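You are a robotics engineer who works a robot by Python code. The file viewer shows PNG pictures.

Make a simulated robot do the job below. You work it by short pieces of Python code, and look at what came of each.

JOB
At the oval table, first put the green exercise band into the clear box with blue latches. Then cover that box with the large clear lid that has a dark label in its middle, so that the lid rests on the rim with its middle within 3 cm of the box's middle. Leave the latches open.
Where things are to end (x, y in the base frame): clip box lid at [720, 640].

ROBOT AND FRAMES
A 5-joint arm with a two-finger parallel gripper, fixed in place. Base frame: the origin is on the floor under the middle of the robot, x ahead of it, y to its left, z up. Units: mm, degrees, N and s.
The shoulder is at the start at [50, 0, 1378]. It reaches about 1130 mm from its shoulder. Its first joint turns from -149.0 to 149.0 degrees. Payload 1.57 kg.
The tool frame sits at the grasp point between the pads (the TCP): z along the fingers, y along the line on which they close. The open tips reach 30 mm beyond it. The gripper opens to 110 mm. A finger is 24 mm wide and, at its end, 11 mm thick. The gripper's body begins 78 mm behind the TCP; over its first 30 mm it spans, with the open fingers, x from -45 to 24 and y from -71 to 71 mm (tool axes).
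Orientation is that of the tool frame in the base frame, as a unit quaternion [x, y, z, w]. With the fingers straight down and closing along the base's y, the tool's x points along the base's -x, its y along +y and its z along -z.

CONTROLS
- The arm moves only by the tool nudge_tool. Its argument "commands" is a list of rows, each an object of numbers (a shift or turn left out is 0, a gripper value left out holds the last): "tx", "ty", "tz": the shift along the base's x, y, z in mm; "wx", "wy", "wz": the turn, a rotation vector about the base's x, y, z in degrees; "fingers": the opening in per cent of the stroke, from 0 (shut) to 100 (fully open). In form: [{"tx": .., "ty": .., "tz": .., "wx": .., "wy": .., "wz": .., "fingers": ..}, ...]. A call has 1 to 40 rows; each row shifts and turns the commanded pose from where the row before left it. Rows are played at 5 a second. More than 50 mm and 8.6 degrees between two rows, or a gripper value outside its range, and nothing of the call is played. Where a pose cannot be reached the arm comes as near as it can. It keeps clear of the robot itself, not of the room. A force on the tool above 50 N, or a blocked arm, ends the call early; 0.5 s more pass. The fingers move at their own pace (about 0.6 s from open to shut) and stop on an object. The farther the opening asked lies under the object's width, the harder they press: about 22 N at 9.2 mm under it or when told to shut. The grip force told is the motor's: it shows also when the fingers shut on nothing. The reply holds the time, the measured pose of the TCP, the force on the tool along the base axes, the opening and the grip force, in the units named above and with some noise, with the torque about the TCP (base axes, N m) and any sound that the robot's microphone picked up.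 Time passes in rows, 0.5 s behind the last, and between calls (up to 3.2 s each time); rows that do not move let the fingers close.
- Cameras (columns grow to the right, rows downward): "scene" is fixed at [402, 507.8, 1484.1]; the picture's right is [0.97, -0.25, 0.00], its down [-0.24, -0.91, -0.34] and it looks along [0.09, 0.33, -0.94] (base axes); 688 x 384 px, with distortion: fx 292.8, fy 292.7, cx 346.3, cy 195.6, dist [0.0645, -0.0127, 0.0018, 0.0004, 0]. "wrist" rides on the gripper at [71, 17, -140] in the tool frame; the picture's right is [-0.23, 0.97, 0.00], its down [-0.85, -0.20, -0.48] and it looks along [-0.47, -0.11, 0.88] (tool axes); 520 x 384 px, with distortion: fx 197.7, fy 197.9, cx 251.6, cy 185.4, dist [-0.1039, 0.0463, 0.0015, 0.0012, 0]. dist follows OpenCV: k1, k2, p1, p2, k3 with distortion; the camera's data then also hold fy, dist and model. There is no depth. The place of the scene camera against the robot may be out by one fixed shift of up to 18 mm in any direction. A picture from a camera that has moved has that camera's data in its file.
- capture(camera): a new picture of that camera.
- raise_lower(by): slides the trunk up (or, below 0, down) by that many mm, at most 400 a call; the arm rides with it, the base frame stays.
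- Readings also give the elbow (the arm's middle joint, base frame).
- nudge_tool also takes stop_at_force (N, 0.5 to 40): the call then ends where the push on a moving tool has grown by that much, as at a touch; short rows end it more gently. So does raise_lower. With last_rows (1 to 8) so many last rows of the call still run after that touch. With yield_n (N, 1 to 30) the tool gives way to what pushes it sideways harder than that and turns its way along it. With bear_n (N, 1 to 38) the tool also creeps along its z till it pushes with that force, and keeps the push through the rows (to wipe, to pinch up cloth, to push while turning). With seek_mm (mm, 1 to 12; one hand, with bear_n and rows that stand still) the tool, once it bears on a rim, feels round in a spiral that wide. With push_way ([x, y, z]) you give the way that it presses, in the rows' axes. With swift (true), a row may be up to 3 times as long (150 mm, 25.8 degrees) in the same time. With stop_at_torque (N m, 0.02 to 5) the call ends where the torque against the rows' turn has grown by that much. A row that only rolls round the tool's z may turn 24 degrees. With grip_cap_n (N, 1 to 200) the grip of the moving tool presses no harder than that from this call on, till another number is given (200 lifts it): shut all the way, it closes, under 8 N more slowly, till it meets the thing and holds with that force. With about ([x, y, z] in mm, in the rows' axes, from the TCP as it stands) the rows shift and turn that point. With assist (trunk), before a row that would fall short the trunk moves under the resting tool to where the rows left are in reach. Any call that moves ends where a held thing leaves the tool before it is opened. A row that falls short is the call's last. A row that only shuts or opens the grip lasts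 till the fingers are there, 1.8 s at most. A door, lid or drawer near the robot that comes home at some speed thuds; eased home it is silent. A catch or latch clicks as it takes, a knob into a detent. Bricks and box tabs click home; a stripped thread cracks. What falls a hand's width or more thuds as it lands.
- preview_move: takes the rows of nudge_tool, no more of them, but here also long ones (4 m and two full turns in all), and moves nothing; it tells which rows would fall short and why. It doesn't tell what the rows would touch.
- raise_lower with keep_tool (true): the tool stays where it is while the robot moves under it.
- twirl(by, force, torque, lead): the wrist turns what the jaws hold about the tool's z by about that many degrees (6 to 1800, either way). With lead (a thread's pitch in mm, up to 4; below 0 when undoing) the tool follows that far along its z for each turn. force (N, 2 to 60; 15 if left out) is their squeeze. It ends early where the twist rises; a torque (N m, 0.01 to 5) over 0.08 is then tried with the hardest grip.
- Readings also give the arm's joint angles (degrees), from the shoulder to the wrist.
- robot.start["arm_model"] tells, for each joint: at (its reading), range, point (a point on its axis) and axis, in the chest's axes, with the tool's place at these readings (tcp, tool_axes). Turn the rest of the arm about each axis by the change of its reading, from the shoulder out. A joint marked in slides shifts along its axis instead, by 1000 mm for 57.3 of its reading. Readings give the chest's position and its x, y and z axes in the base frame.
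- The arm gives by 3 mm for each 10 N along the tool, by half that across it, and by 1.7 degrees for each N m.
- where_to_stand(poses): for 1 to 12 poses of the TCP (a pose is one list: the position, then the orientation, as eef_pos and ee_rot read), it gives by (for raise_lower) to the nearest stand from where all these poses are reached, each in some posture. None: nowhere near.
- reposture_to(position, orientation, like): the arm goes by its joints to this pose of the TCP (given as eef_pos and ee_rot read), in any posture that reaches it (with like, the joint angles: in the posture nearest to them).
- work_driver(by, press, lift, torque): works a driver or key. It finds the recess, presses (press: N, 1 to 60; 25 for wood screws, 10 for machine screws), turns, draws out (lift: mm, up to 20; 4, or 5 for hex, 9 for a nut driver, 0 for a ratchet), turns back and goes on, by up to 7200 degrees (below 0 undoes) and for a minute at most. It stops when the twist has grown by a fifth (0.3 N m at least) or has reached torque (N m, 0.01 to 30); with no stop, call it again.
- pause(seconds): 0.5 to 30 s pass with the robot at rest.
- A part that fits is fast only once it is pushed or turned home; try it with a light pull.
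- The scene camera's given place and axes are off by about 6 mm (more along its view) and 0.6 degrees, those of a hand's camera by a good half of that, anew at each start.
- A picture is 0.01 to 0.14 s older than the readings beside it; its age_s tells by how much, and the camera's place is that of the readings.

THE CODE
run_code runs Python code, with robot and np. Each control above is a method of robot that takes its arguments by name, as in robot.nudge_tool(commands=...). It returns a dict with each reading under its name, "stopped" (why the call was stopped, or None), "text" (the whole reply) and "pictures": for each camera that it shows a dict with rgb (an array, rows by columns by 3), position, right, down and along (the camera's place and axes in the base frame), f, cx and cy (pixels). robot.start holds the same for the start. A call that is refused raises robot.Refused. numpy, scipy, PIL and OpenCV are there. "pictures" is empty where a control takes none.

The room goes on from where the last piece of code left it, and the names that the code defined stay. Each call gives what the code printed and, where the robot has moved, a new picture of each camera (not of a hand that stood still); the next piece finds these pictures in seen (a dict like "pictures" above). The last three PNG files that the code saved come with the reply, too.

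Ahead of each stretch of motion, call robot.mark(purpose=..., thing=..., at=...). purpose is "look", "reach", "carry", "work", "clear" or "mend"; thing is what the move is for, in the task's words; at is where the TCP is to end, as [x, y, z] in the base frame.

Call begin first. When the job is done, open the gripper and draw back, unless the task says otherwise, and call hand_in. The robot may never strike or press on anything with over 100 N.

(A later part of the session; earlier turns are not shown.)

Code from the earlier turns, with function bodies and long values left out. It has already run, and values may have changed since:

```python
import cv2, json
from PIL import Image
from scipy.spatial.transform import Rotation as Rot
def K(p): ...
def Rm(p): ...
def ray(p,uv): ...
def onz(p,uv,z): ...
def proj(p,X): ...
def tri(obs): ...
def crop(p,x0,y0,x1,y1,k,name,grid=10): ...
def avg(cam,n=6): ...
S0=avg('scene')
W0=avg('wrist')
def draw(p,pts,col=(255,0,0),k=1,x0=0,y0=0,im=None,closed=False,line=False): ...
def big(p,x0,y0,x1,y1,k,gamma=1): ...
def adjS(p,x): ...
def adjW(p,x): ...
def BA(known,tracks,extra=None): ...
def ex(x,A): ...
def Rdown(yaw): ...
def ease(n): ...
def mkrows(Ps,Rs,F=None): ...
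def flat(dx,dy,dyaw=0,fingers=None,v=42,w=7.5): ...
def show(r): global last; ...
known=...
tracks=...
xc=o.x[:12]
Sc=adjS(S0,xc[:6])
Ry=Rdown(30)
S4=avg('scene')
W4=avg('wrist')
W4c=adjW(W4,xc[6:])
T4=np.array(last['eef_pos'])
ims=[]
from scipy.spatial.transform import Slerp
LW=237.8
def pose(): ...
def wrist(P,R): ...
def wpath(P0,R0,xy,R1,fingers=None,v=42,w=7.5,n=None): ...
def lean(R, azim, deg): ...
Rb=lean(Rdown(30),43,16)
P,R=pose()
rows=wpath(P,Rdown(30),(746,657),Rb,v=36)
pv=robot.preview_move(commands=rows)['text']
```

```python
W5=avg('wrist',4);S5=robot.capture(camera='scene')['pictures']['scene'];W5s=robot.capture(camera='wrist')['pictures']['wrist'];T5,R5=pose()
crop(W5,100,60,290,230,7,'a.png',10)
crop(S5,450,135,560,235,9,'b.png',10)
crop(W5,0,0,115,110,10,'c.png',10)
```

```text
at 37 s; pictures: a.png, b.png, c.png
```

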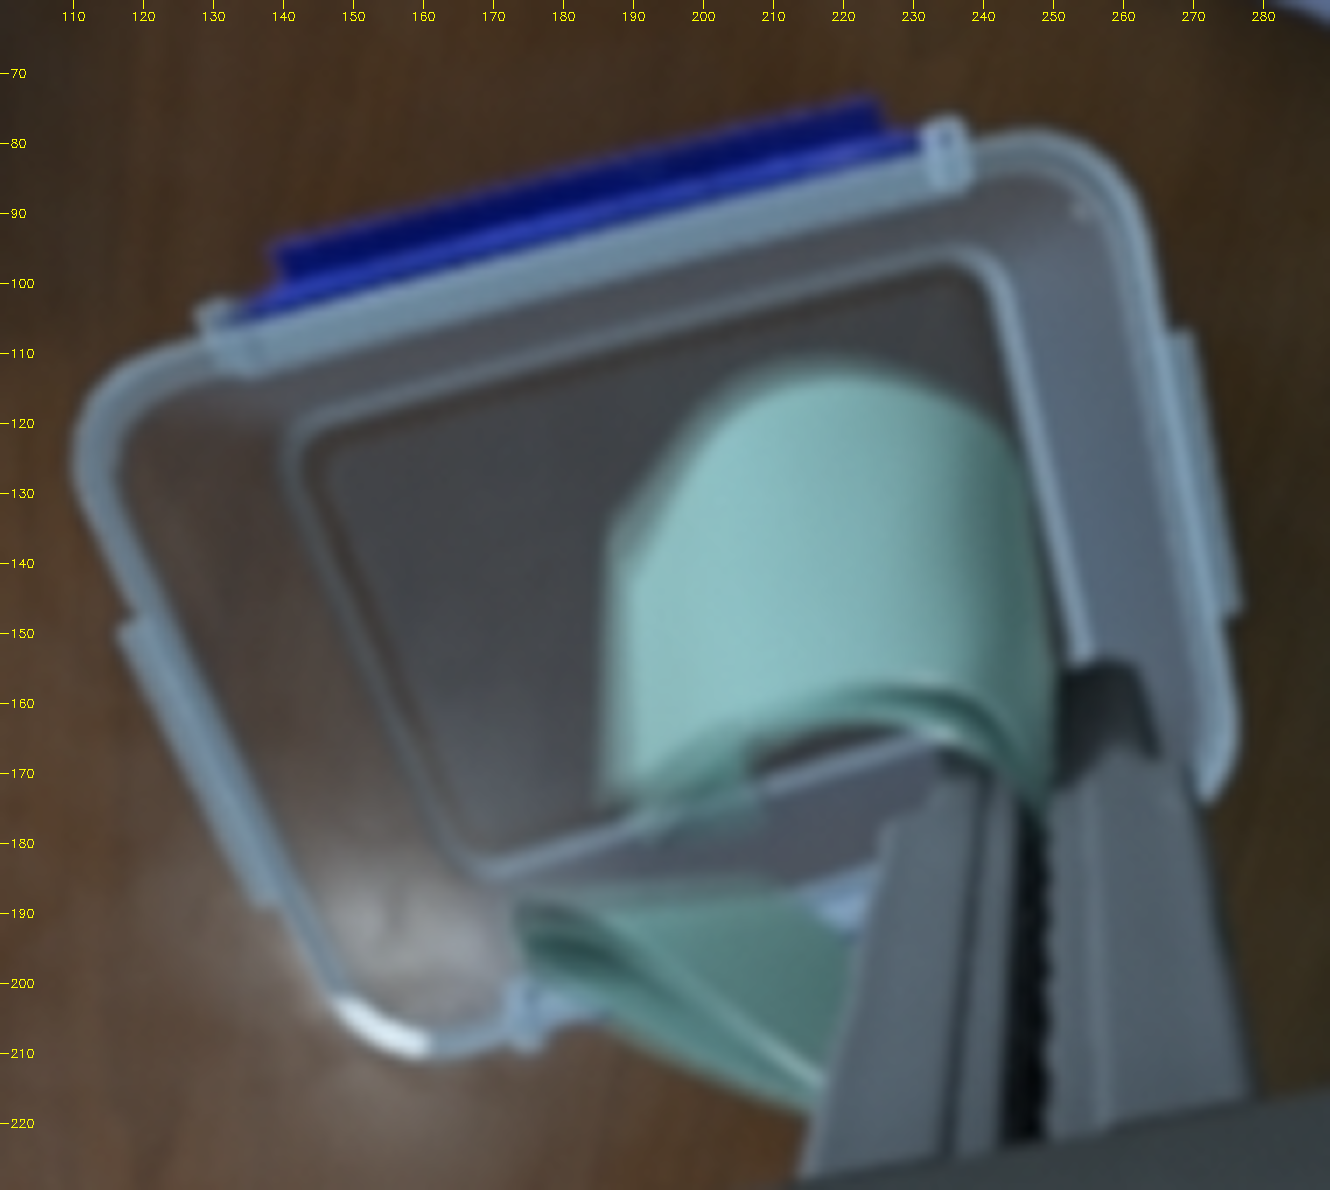

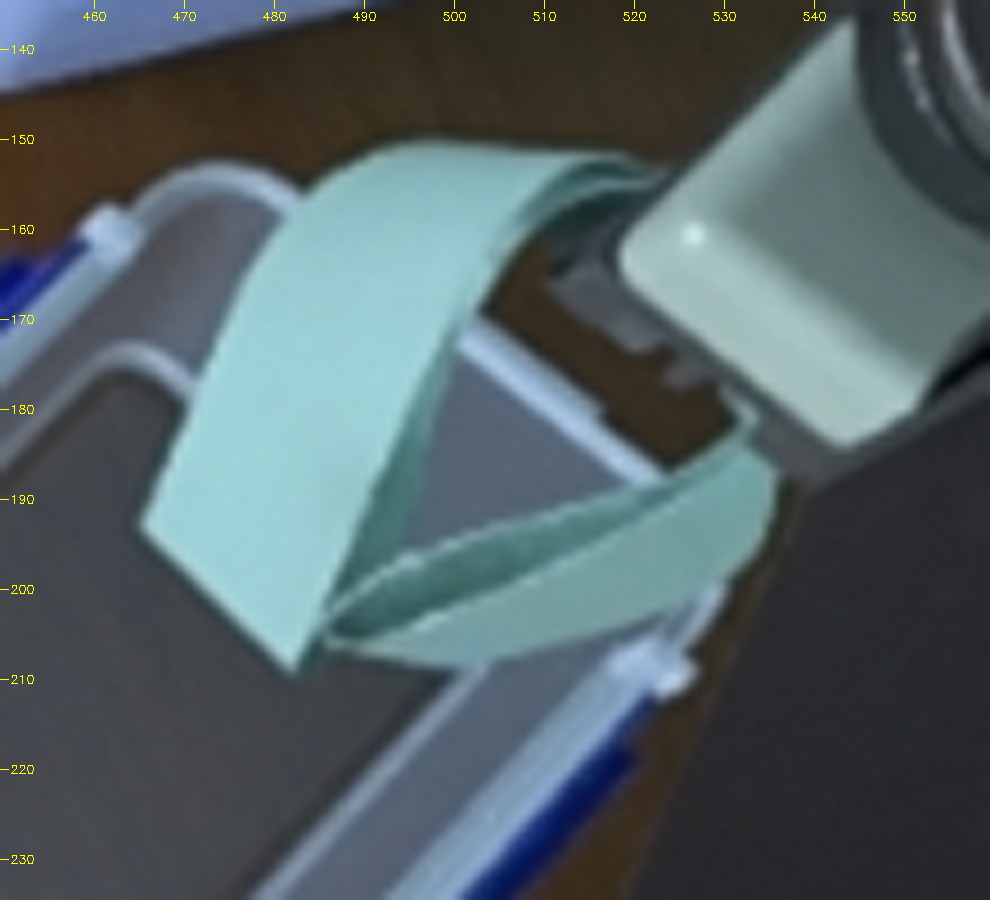

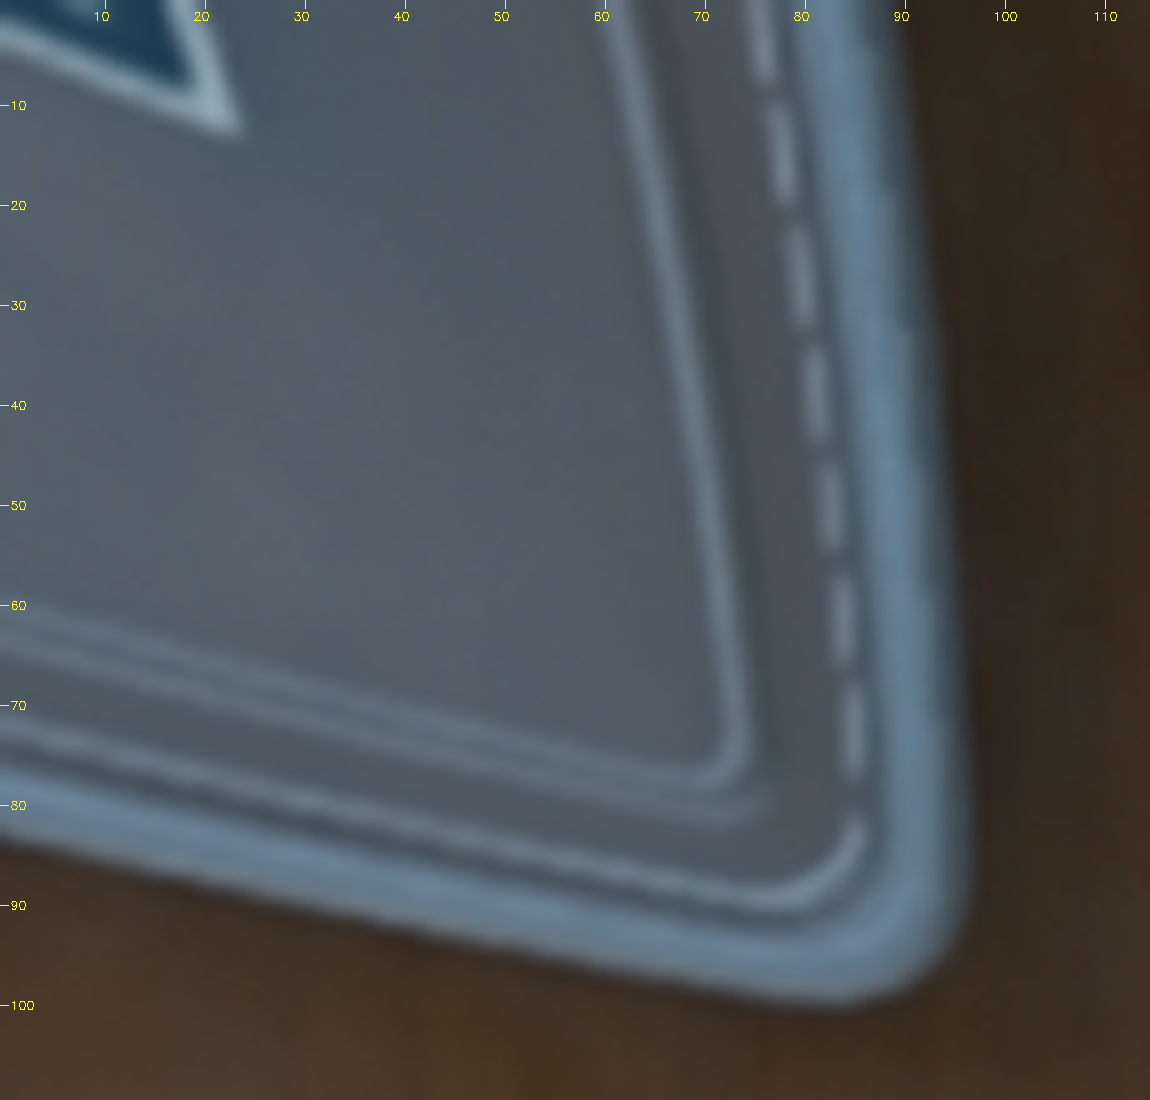

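```python
tracks[1]=[('S',S0,(349,197.2)),('W',W0,(310,186.8)),('W',W5,(23.6,13.2))]
tracks[5]=tracks[5]+[('W',W5,(135.3,189.7))]
tracks[6]=tracks[6]+[('W',W5,(116,149))]
tracks[12]=tracks[12]+[('W',W5,(277,147))]
tracks+=[[('S',S0,(492,161)),('W',W5,(270,107))],[('S',S0,(413,199.5)),('W',W5,(137.3,95))],[('S',S0,(450.5,162.5)),('W',W5,(224.7,73))],[('S',S0,(464,173.3)),('W',W5,(240.3,96.7))]]
o=BA(known,tracks,ex);xc=o.x[:12]
print(xc.round(2).tolist(),o.x[12:].reshape(-1,3),o.fun)
Sc=adjS(S0,xc[:6]);W5c=adjW(W5,xc[6:])
Rbox=Rot.from_euler('z',29.5,degrees=True)
for a,b in [((482,209),(191,175)),((465,193),(187.5,137)),((486,204),(174,193)),((490,152),(218,112))]:
    X,e=tri([(Sc,a),(W5c,b)]);print(X,e,Rbox.inv().apply(X-[717,643,0]))
```

```text
[-7.53, 9.09, -14.31, -0.39, 0.51, -0.1, -1.05, -2.01, -3.32, -0.62, 0.42, 0.25] [[426.4 753.9 753.5]
 [460.4 755.  754.3]
 [389.  683.7 757.8]
 [498.9 694.  756.8]
 [704.9 520.5 795.1]
 [622.6 551.5 821.7]
 [588.9 613.2 819.8]
 [814.8 586.9 812.8]
 [825.2 635.5 756.7]
 [455.9 350.7 799.5]
 [487.4 340.3 797.3]
 [487.8 344.4 748. ]
 [842.2 673.6 821.7]
 [808.9 734.3 822. ]
 [604.4 697.1 793.7]
 [727.4 766.4 793.2]
 [769.4 742.5 753.2]] [-0.7  0.8 -1.3 -0.9  1.1 -0.2 -0.4 -0.8 -1.3 -2.5  1.7  1.  -0.3  1.1
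 -0.9 -0.6 -0.7  0.9 -1.6  0.3  0.3  0.3  0.4 -0.4  0.5 -0.9  0.9 -1.
 -0.2 -0.8  0.  -1.1  0.   0.2  0.3  0.   0.7  0.4 -0.2 -0.3  0.  -0.2
 -0.   0.1  0.1  0.  -0.   0.9  1.2  0.2 -0.3  1.   0.8  1.   0.  -0.7
  0.5  0.5  0.8  1.  -0.4 -0.7  0.1  0.  -0.6 -0.7  0.8  1.2 -0.6 -0.4
 -0.3  0.2  0.3  0.1 -0.2  0.1  0.2  0.1 -0.6 -0.8  0.5  1.7 -0.3 -0.
 -0.5 -0.3  0.3  0.2 -0.1 -0.5 -0.9  0.6  0.3  0.1  0.7  0.7  0.1 -0.1
 -0.4 -0.6  0.2  0.1 -0.1 -0.2  0.1  0.1 -0.  -0.1  0.3  0.3 -0.  -0.2
  0.4  0.4 -0.1 -0.4 -0.9 -0.1]
[703.2 616.4 889.2] [1.2, 1.2] [-25.1 -16.4 889.2]
[690.7 661.9 873.5] [0.0, 0.0] [-13.5  29.4 873.5]
[685.9 612.9 945.1] [2.8, 2.8] [-41.9 -10.8 945.1]
[712.9 701.7 976.8] [1.4, 1.4] [ 25.3  53.1 976.8]
at 37 s; pictures: none, as the robot has not moved
```

```python
robot.mark(purpose='carry',thing='green exercise band',at=[747,658,803])
show(robot.raise_lower(by=-203))
W6=robot.capture(camera='wrist')['pictures']['wrist']
crop(W6,0,20,400,260,3,'a.png',20)
```

```text
t: 40.3
eef_pos: [747.6, 659.5, 802.7]
ee_rot: [0.494, 0.858, 0.134, 0.042]
wrist_force: [-1.6, 0.3, -0.9]
torque: [0.0, 0.02, -0.03]
grip_width: 2.2
gripper_force: 22.0
joint angles: [-43.4, 0.0, 0.0, 21.4, -0.3, -74.0, 103.3]
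elbow: [627.5, 546.7, 1033.3]
trunk travel left (down, up): [-527.0, 443.0]
chest position: [0.4, 0.4, 1031.2]
chest axes: [[1.0, 0.0, -0.0001], [0.0, 1.0, -0.0001], [0.0001, 0.0001, 1.0]]
at 40 s; pictures: scene, wrist, a.png
```

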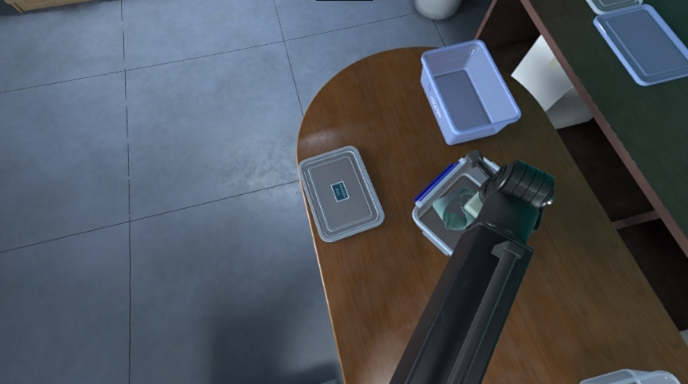

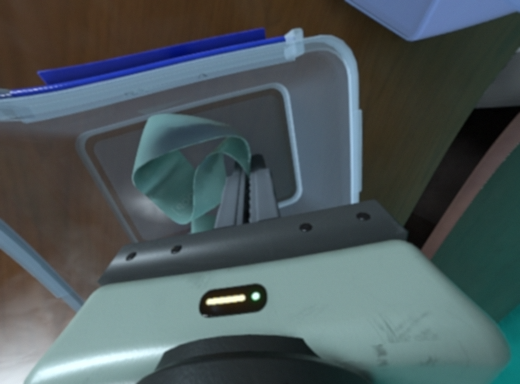

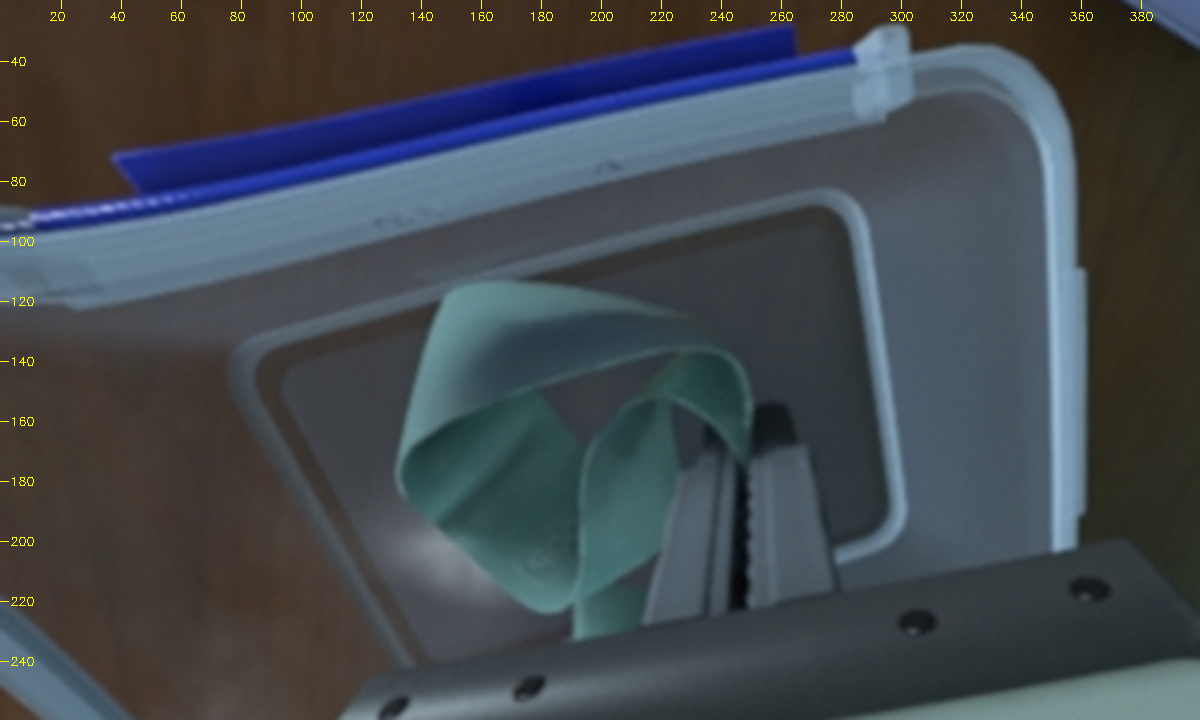

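```python
robot.mark(purpose='clear',thing='green exercise band',at=[747,659,903])
r=robot.nudge_tool(commands=[{'fingers':32}])
show(robot.raise_lower(by=100))
W7=robot.capture(camera='wrist')['pictures']['wrist']
crop(W7,0,20,400,260,3,'a.png',20)
```

```text
t: 42.4
eef_pos: [746.9, 657.0, 903.8]
ee_rot: [0.494, 0.858, 0.133, 0.041]
wrist_force: [0.4, 0.3, -1.3]
torque: [0.05, -0.01, 0.01]
grip_width: 35.8
gripper_force: 0.1
joint angles: [-43.4, 0.0, 0.0, 21.4, -0.2, -74.1, 103.3]
elbow: [624.4, 545.5, 1129.9]
trunk travel left (down, up): [-627.0, 343.0]
chest position: [0.3, -0.8, 1133.1]
chest axes: [[1.0, 0.0, 0.0], [0.0, 1.0, 0.0001], [0.0, -0.0001, 1.0]]
at 43 s; pictures: scene, wrist, a.png
```

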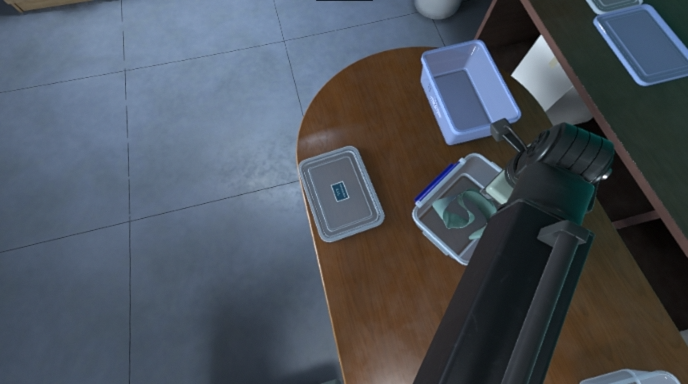

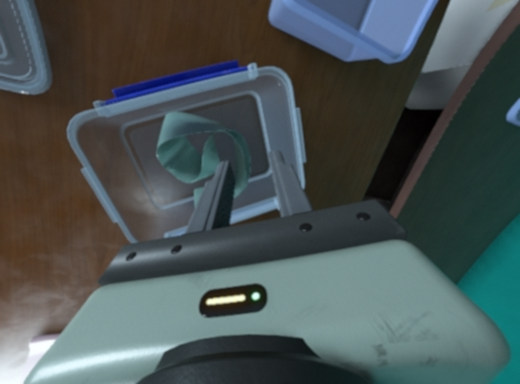

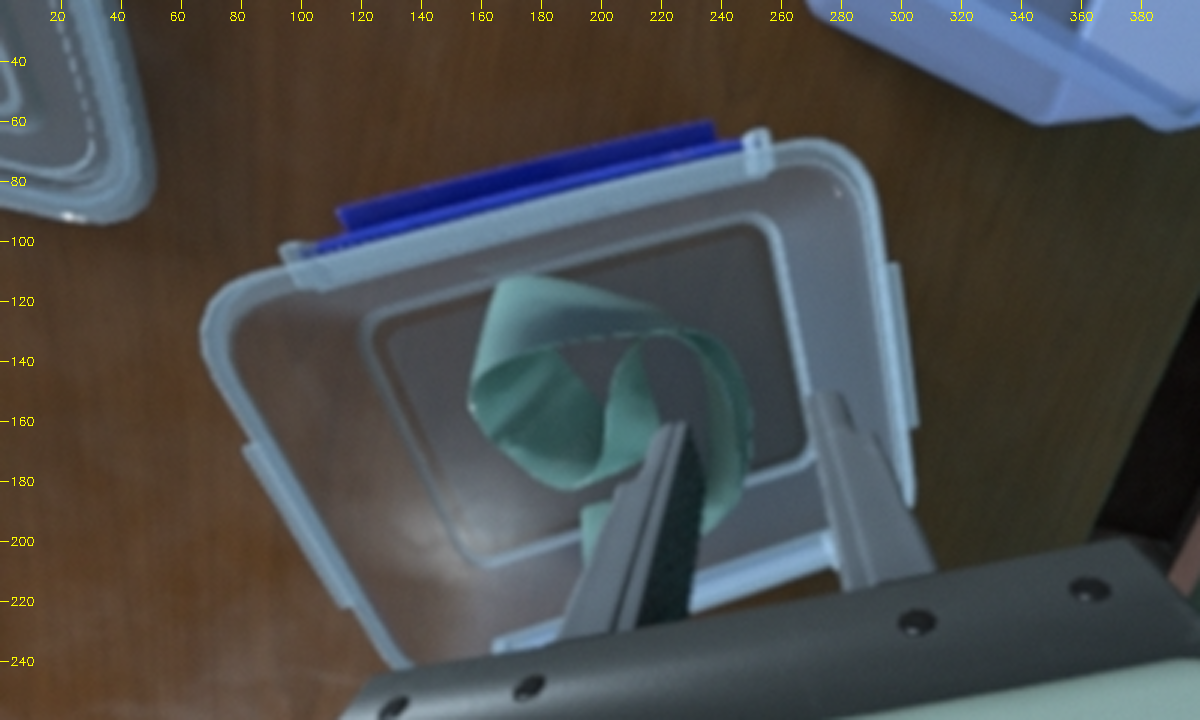

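```python
def ortho(p,c,ang,z,hx,hy,k=4,gain=1.):
    a=np.radians(ang);u=np.array([np.cos(a),np.sin(a),0]);v=np.array([-np.sin(a),np.cos(a),0])
    xs=np.arange(hx[0],hx[1],1/k);ys=np.arange(hy[1],hy[0],-1/k)
    X,Y=np.meshgrid(xs,ys);P=np.array([c[0],c[1],z])+X[...,None]*u+Y[...,None]*v
    uv=proj(p,P.reshape(-1,3)).reshape(X.shape+(2,)).astype(np.float32)
    im=cv2.remap(p['rgb'],uv[...,0],uv[...,1],cv2.INTER_CUBIC)
    im=np.clip(im*gain,0,255).astype(np.uint8)
    for x in range(int(np.ceil(hx[0]/10))*10,hx[1],10):
        X_=int((x-hx[0])*k);cv2.line(im,(X_,0),(X_,6),(255,255,0),1);cv2.line(im,(X_,im.shape[0]-6),(X_,im.shape[0]),(255,255,0),1)
        if x%20==0:cv2.putText(im,str(x),(X_-10,18),0,.4,(255,255,0),1)
    for y in range(int(np.ceil(hy[0]/10))*10,hy[1],10):
        Y_=int((hy[1]-y)*k);cv2.line(im,(0,Y_),(6,Y_),(255,255,0),1)
        if y%20==0:cv2.putText(im,str(y),(8,Y_+4),0,.4,(255,255,0),1)
    return im
W7=avg('wrist',3)
W0c=adjW(W0,xc[6:]);W7c=adjW(W7,xc[6:]);W6c=adjW(W6,xc[6:])
Lc=onz(Sc,(339.5,191),755);print(Lc)
Image.fromarray(np.hstack([ortho(Sc,Lc,6,755,(-105,105),(-135,135),gain=1.3),ortho(Sc,(715.6,643.2),29-90,835,(-105,105),(-135,135))])).save('a.png')
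Image.fromarray(np.vstack([np.hstack([ortho(p,Lc,6,755,(20,105),(-135,-60),8,1.4) for p in q]) for q in[(Sc,W0c),(W5c,W7c)]])).save('b.png')
Image.fromarray(np.hstack([ortho(p,(715.6,643.2),29-90,835,(-105,105),(-135,135),3) for p in (W5c,W7c,W6c)])).save('c.png')
for p in(Sc,W0c,W5c,W7c):print(Rot.from_euler('z',-6,degrees=True).apply(p['position']-Lc))
for p in(Sc,W5c,W7c,W6c):print(Rot.from_euler('z',61,degrees=True).apply(p['position']-[715.6,643.2,835]))
```

```text
[439.9 778.6 755. ]
[ -72.5 -255.5  714.8]
[-324.8 -101.2  525.8]
[ 244.8 -102.6  395. ]
[ 245.2 -100.8  290.8]
[ -45.2 -342.1  634.8]
[-62.    9.8 315. ]
[-63.5  10.9 210.8]
[-62.6  10.7 111.6]
at 43 s; pictures: a.png, b.png, c.png
```

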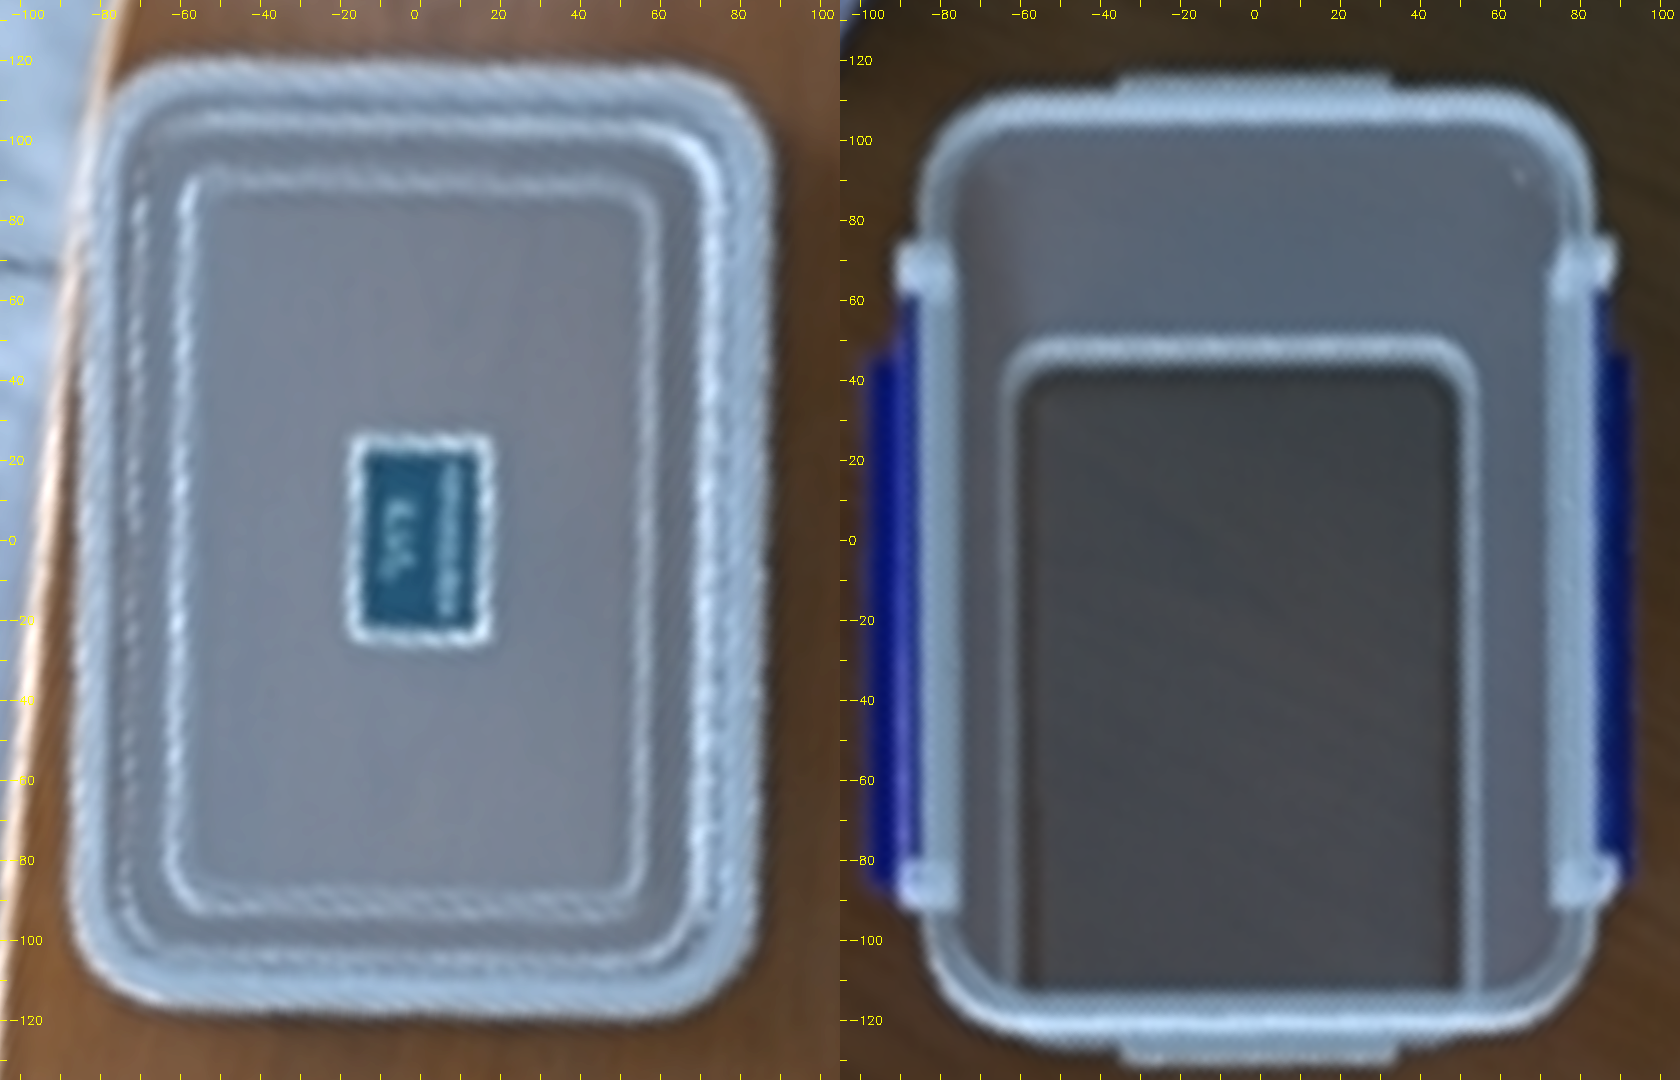

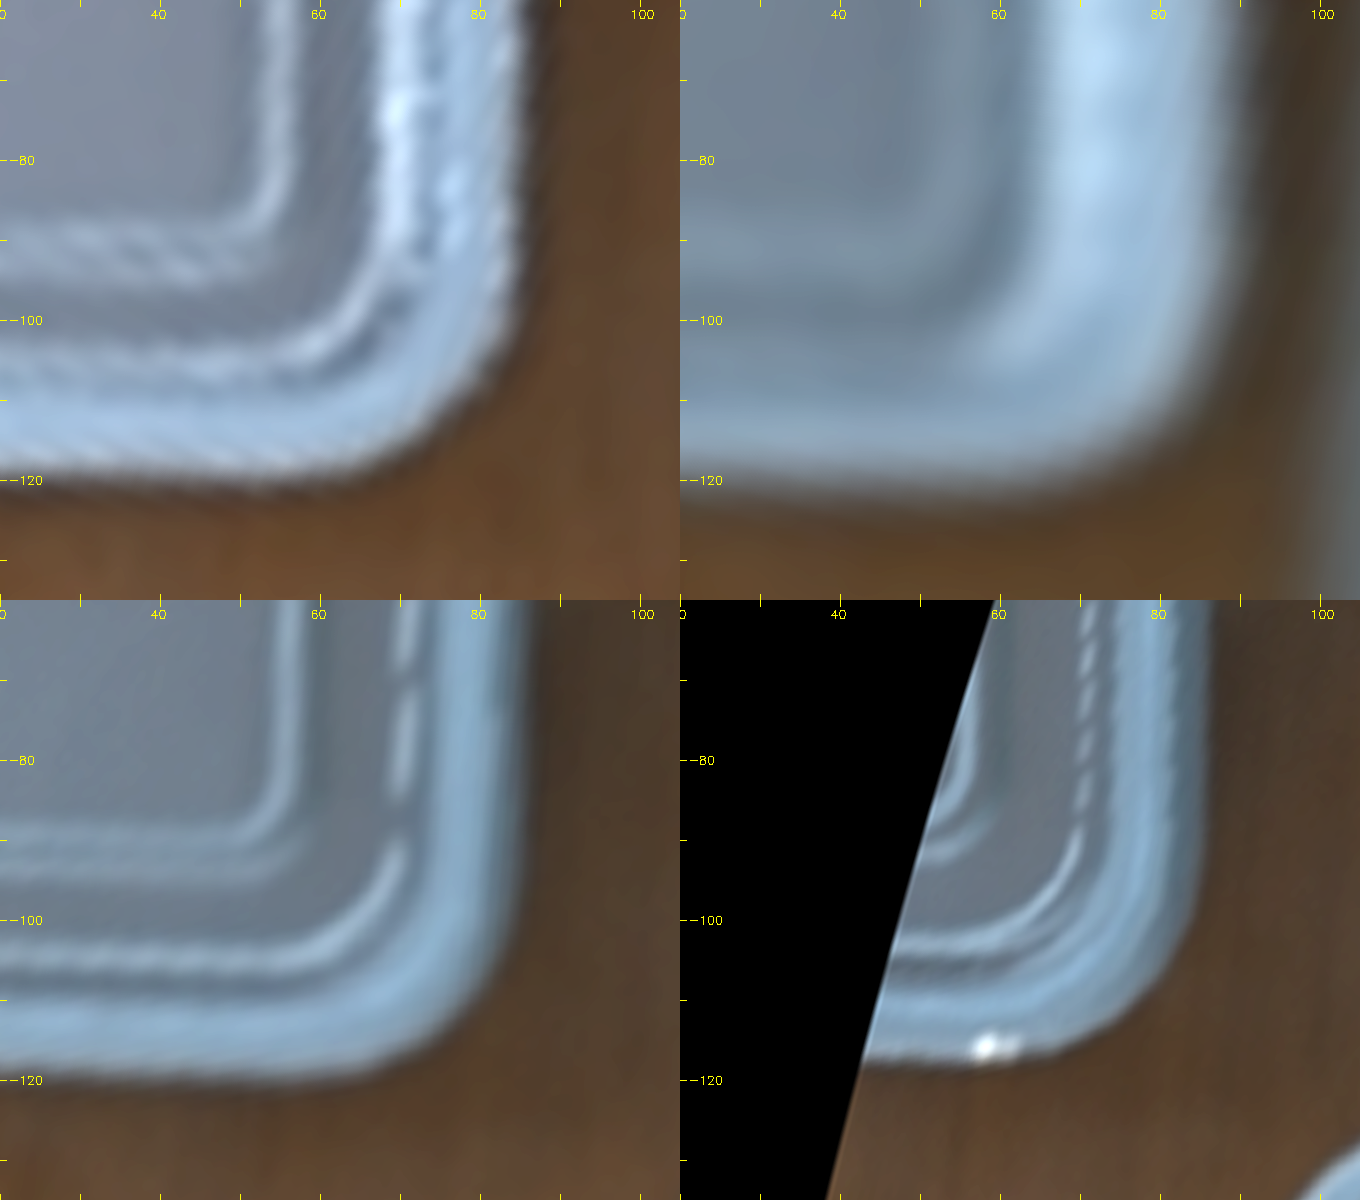

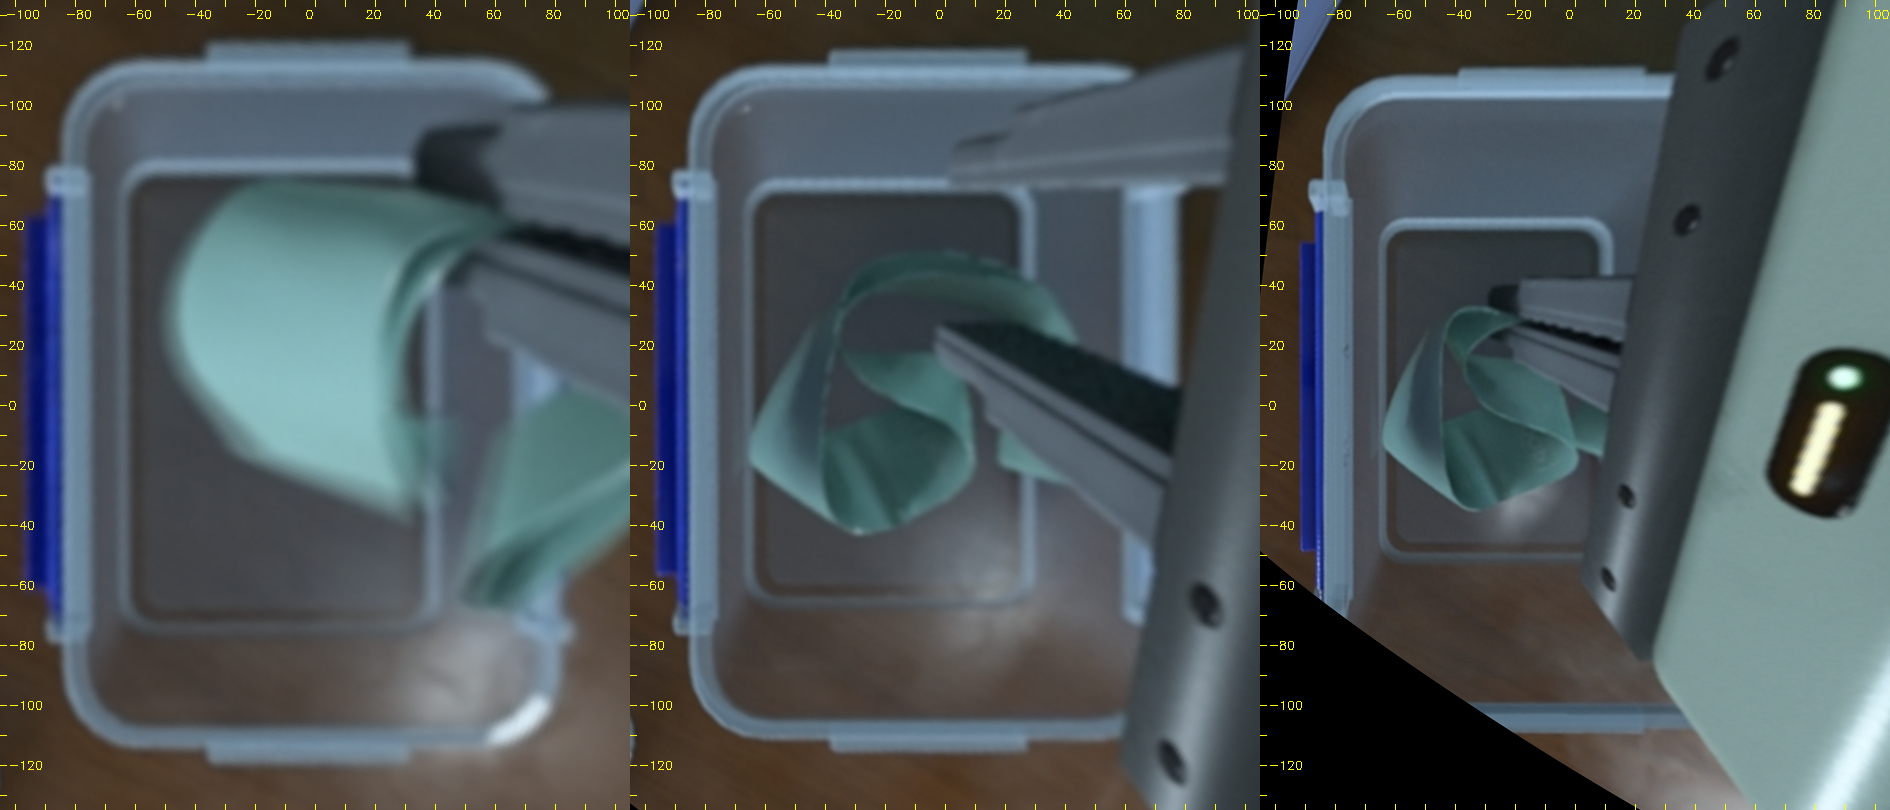

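```python
def lidpt(x,y,c=None,a=4.9):
    c=Lc if c is None else c;a=np.radians(a)
    return np.array([c[0]+x*np.cos(a)-y*np.sin(a),c[1]+x*np.sin(a)+y*np.cos(a)])
g=lidpt(77.5,-21);print(g)
P,R=pose()
rows=wpath(P,Rb,g,Rdown(184.9),fingers=24,w=8.3)
pv=robot.preview_move(commands=rows)['text'];print(pv)
if 'every row' in pv:
    robot.mark(purpose='reach',thing='large clear lid',at=[g[0],g[1],783])
    show(robot.nudge_tool(commands=rows))
    W8=avg('wrist');S8=avg('scene');T8,R8=pose()
    crop(W8,180,0,460,230,5,'a.png',20)
```

```text
[518.9 764.3]
end [518.9 764.3 894.6] wrist radial 896.7 rows 30
every row is in reach
t: 49.0
eef_pos: [519.0, 763.9, 893.5]
ee_rot: [0.737, -0.676, -0.002, -0.002]
wrist_force: [0.3, 0.3, -0.1]
torque: [-0.01, 0.02, -0.03]
grip_width: 26.6
gripper_force: 0.0
joint angles: [-58.5, 0.0, 0.0, 21.5, 0.1, -89.7, -36.5]
elbow: [465.7, 676.6, 1129.6]
joints allow a turn about the tool's z of: [200.0, -130.0]
trunk travel left (down, up): [-627.0, 343.0]
chest position: [0.1, 0.2, 1130.5]
chest axes: [[1.0, 0.0, 0.0], [0.0, 1.0, -0.0001], [0.0, 0.0001, 1.0]]
at 49 s; pictures: scene, wrist, a.png
```

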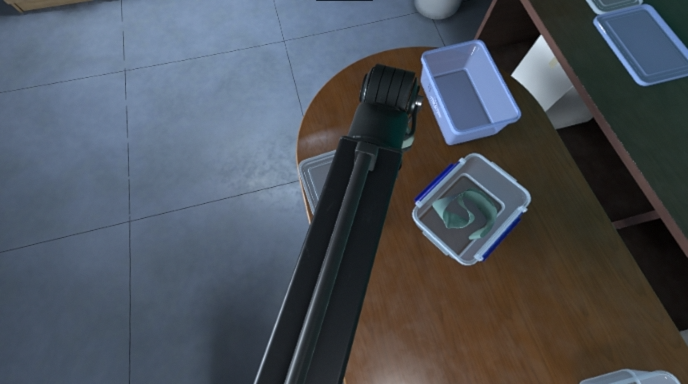

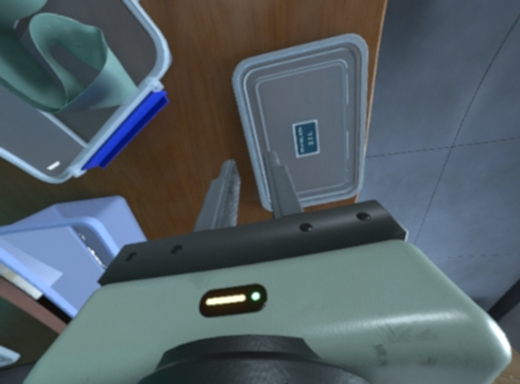

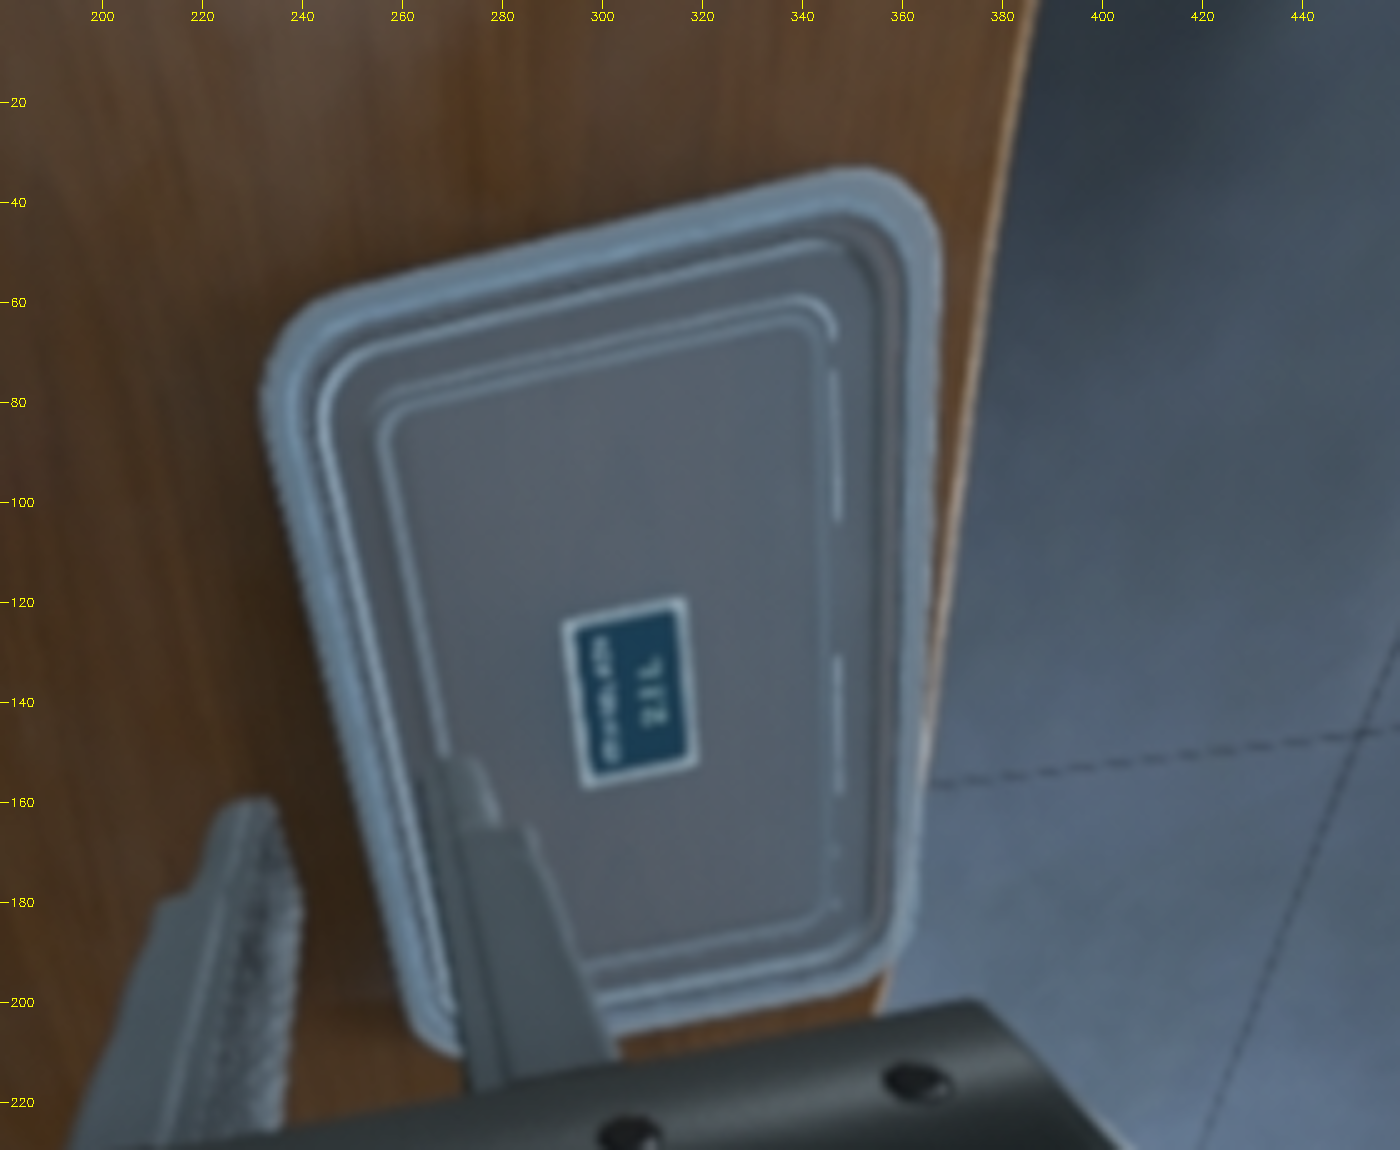

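```python
show(robot.raise_lower(by=-91))
W9=avg('wrist',10);S9=avg('scene');T9,R9=pose()
crop(W9,190,0,470,240,5,'a.png',20)
W8c=adjW(W8,xc[6:]);W9c=adjW(W9,xc[6:])
Image.fromarray(np.hstack([ortho(p,Lc,4.9,755,(-105,105),(-135,135),gain=1.4) for p in(W8c,W9c)])).save('b.png')
for p in(W8c,W9c):print(Rot.from_euler('z',-4.9,degrees=True).apply(p['position']-Lc))
```

```text
t: 50.6
eef_pos: [519.0, 763.4, 801.8]
ee_rot: [0.737, -0.676, -0.002, -0.002]
wrist_force: [0.6, -0.5, -0.6]
torque: [0.0, 0.04, -0.01]
grip_width: 26.6
gripper_force: 0.1
joint angles: [-58.5, 0.0, 0.0, 21.5, 0.1, -89.7, -36.4]
elbow: [465.4, 680.6, 1037.6]
trunk travel left (down, up): [-536.0, 434.0]
chest position: [-0.1, 1.4, 1039.7]
chest axes: [[1.0, 0.0, 0.0], [0.0, 1.0, -0.0001], [0.0, 0.0001, 1.0]]
[ 59.7 -96.3 278.4]
[ 60.7 -96.9 188.5]
at 51 s; pictures: scene, wrist, a.png, b.png
```

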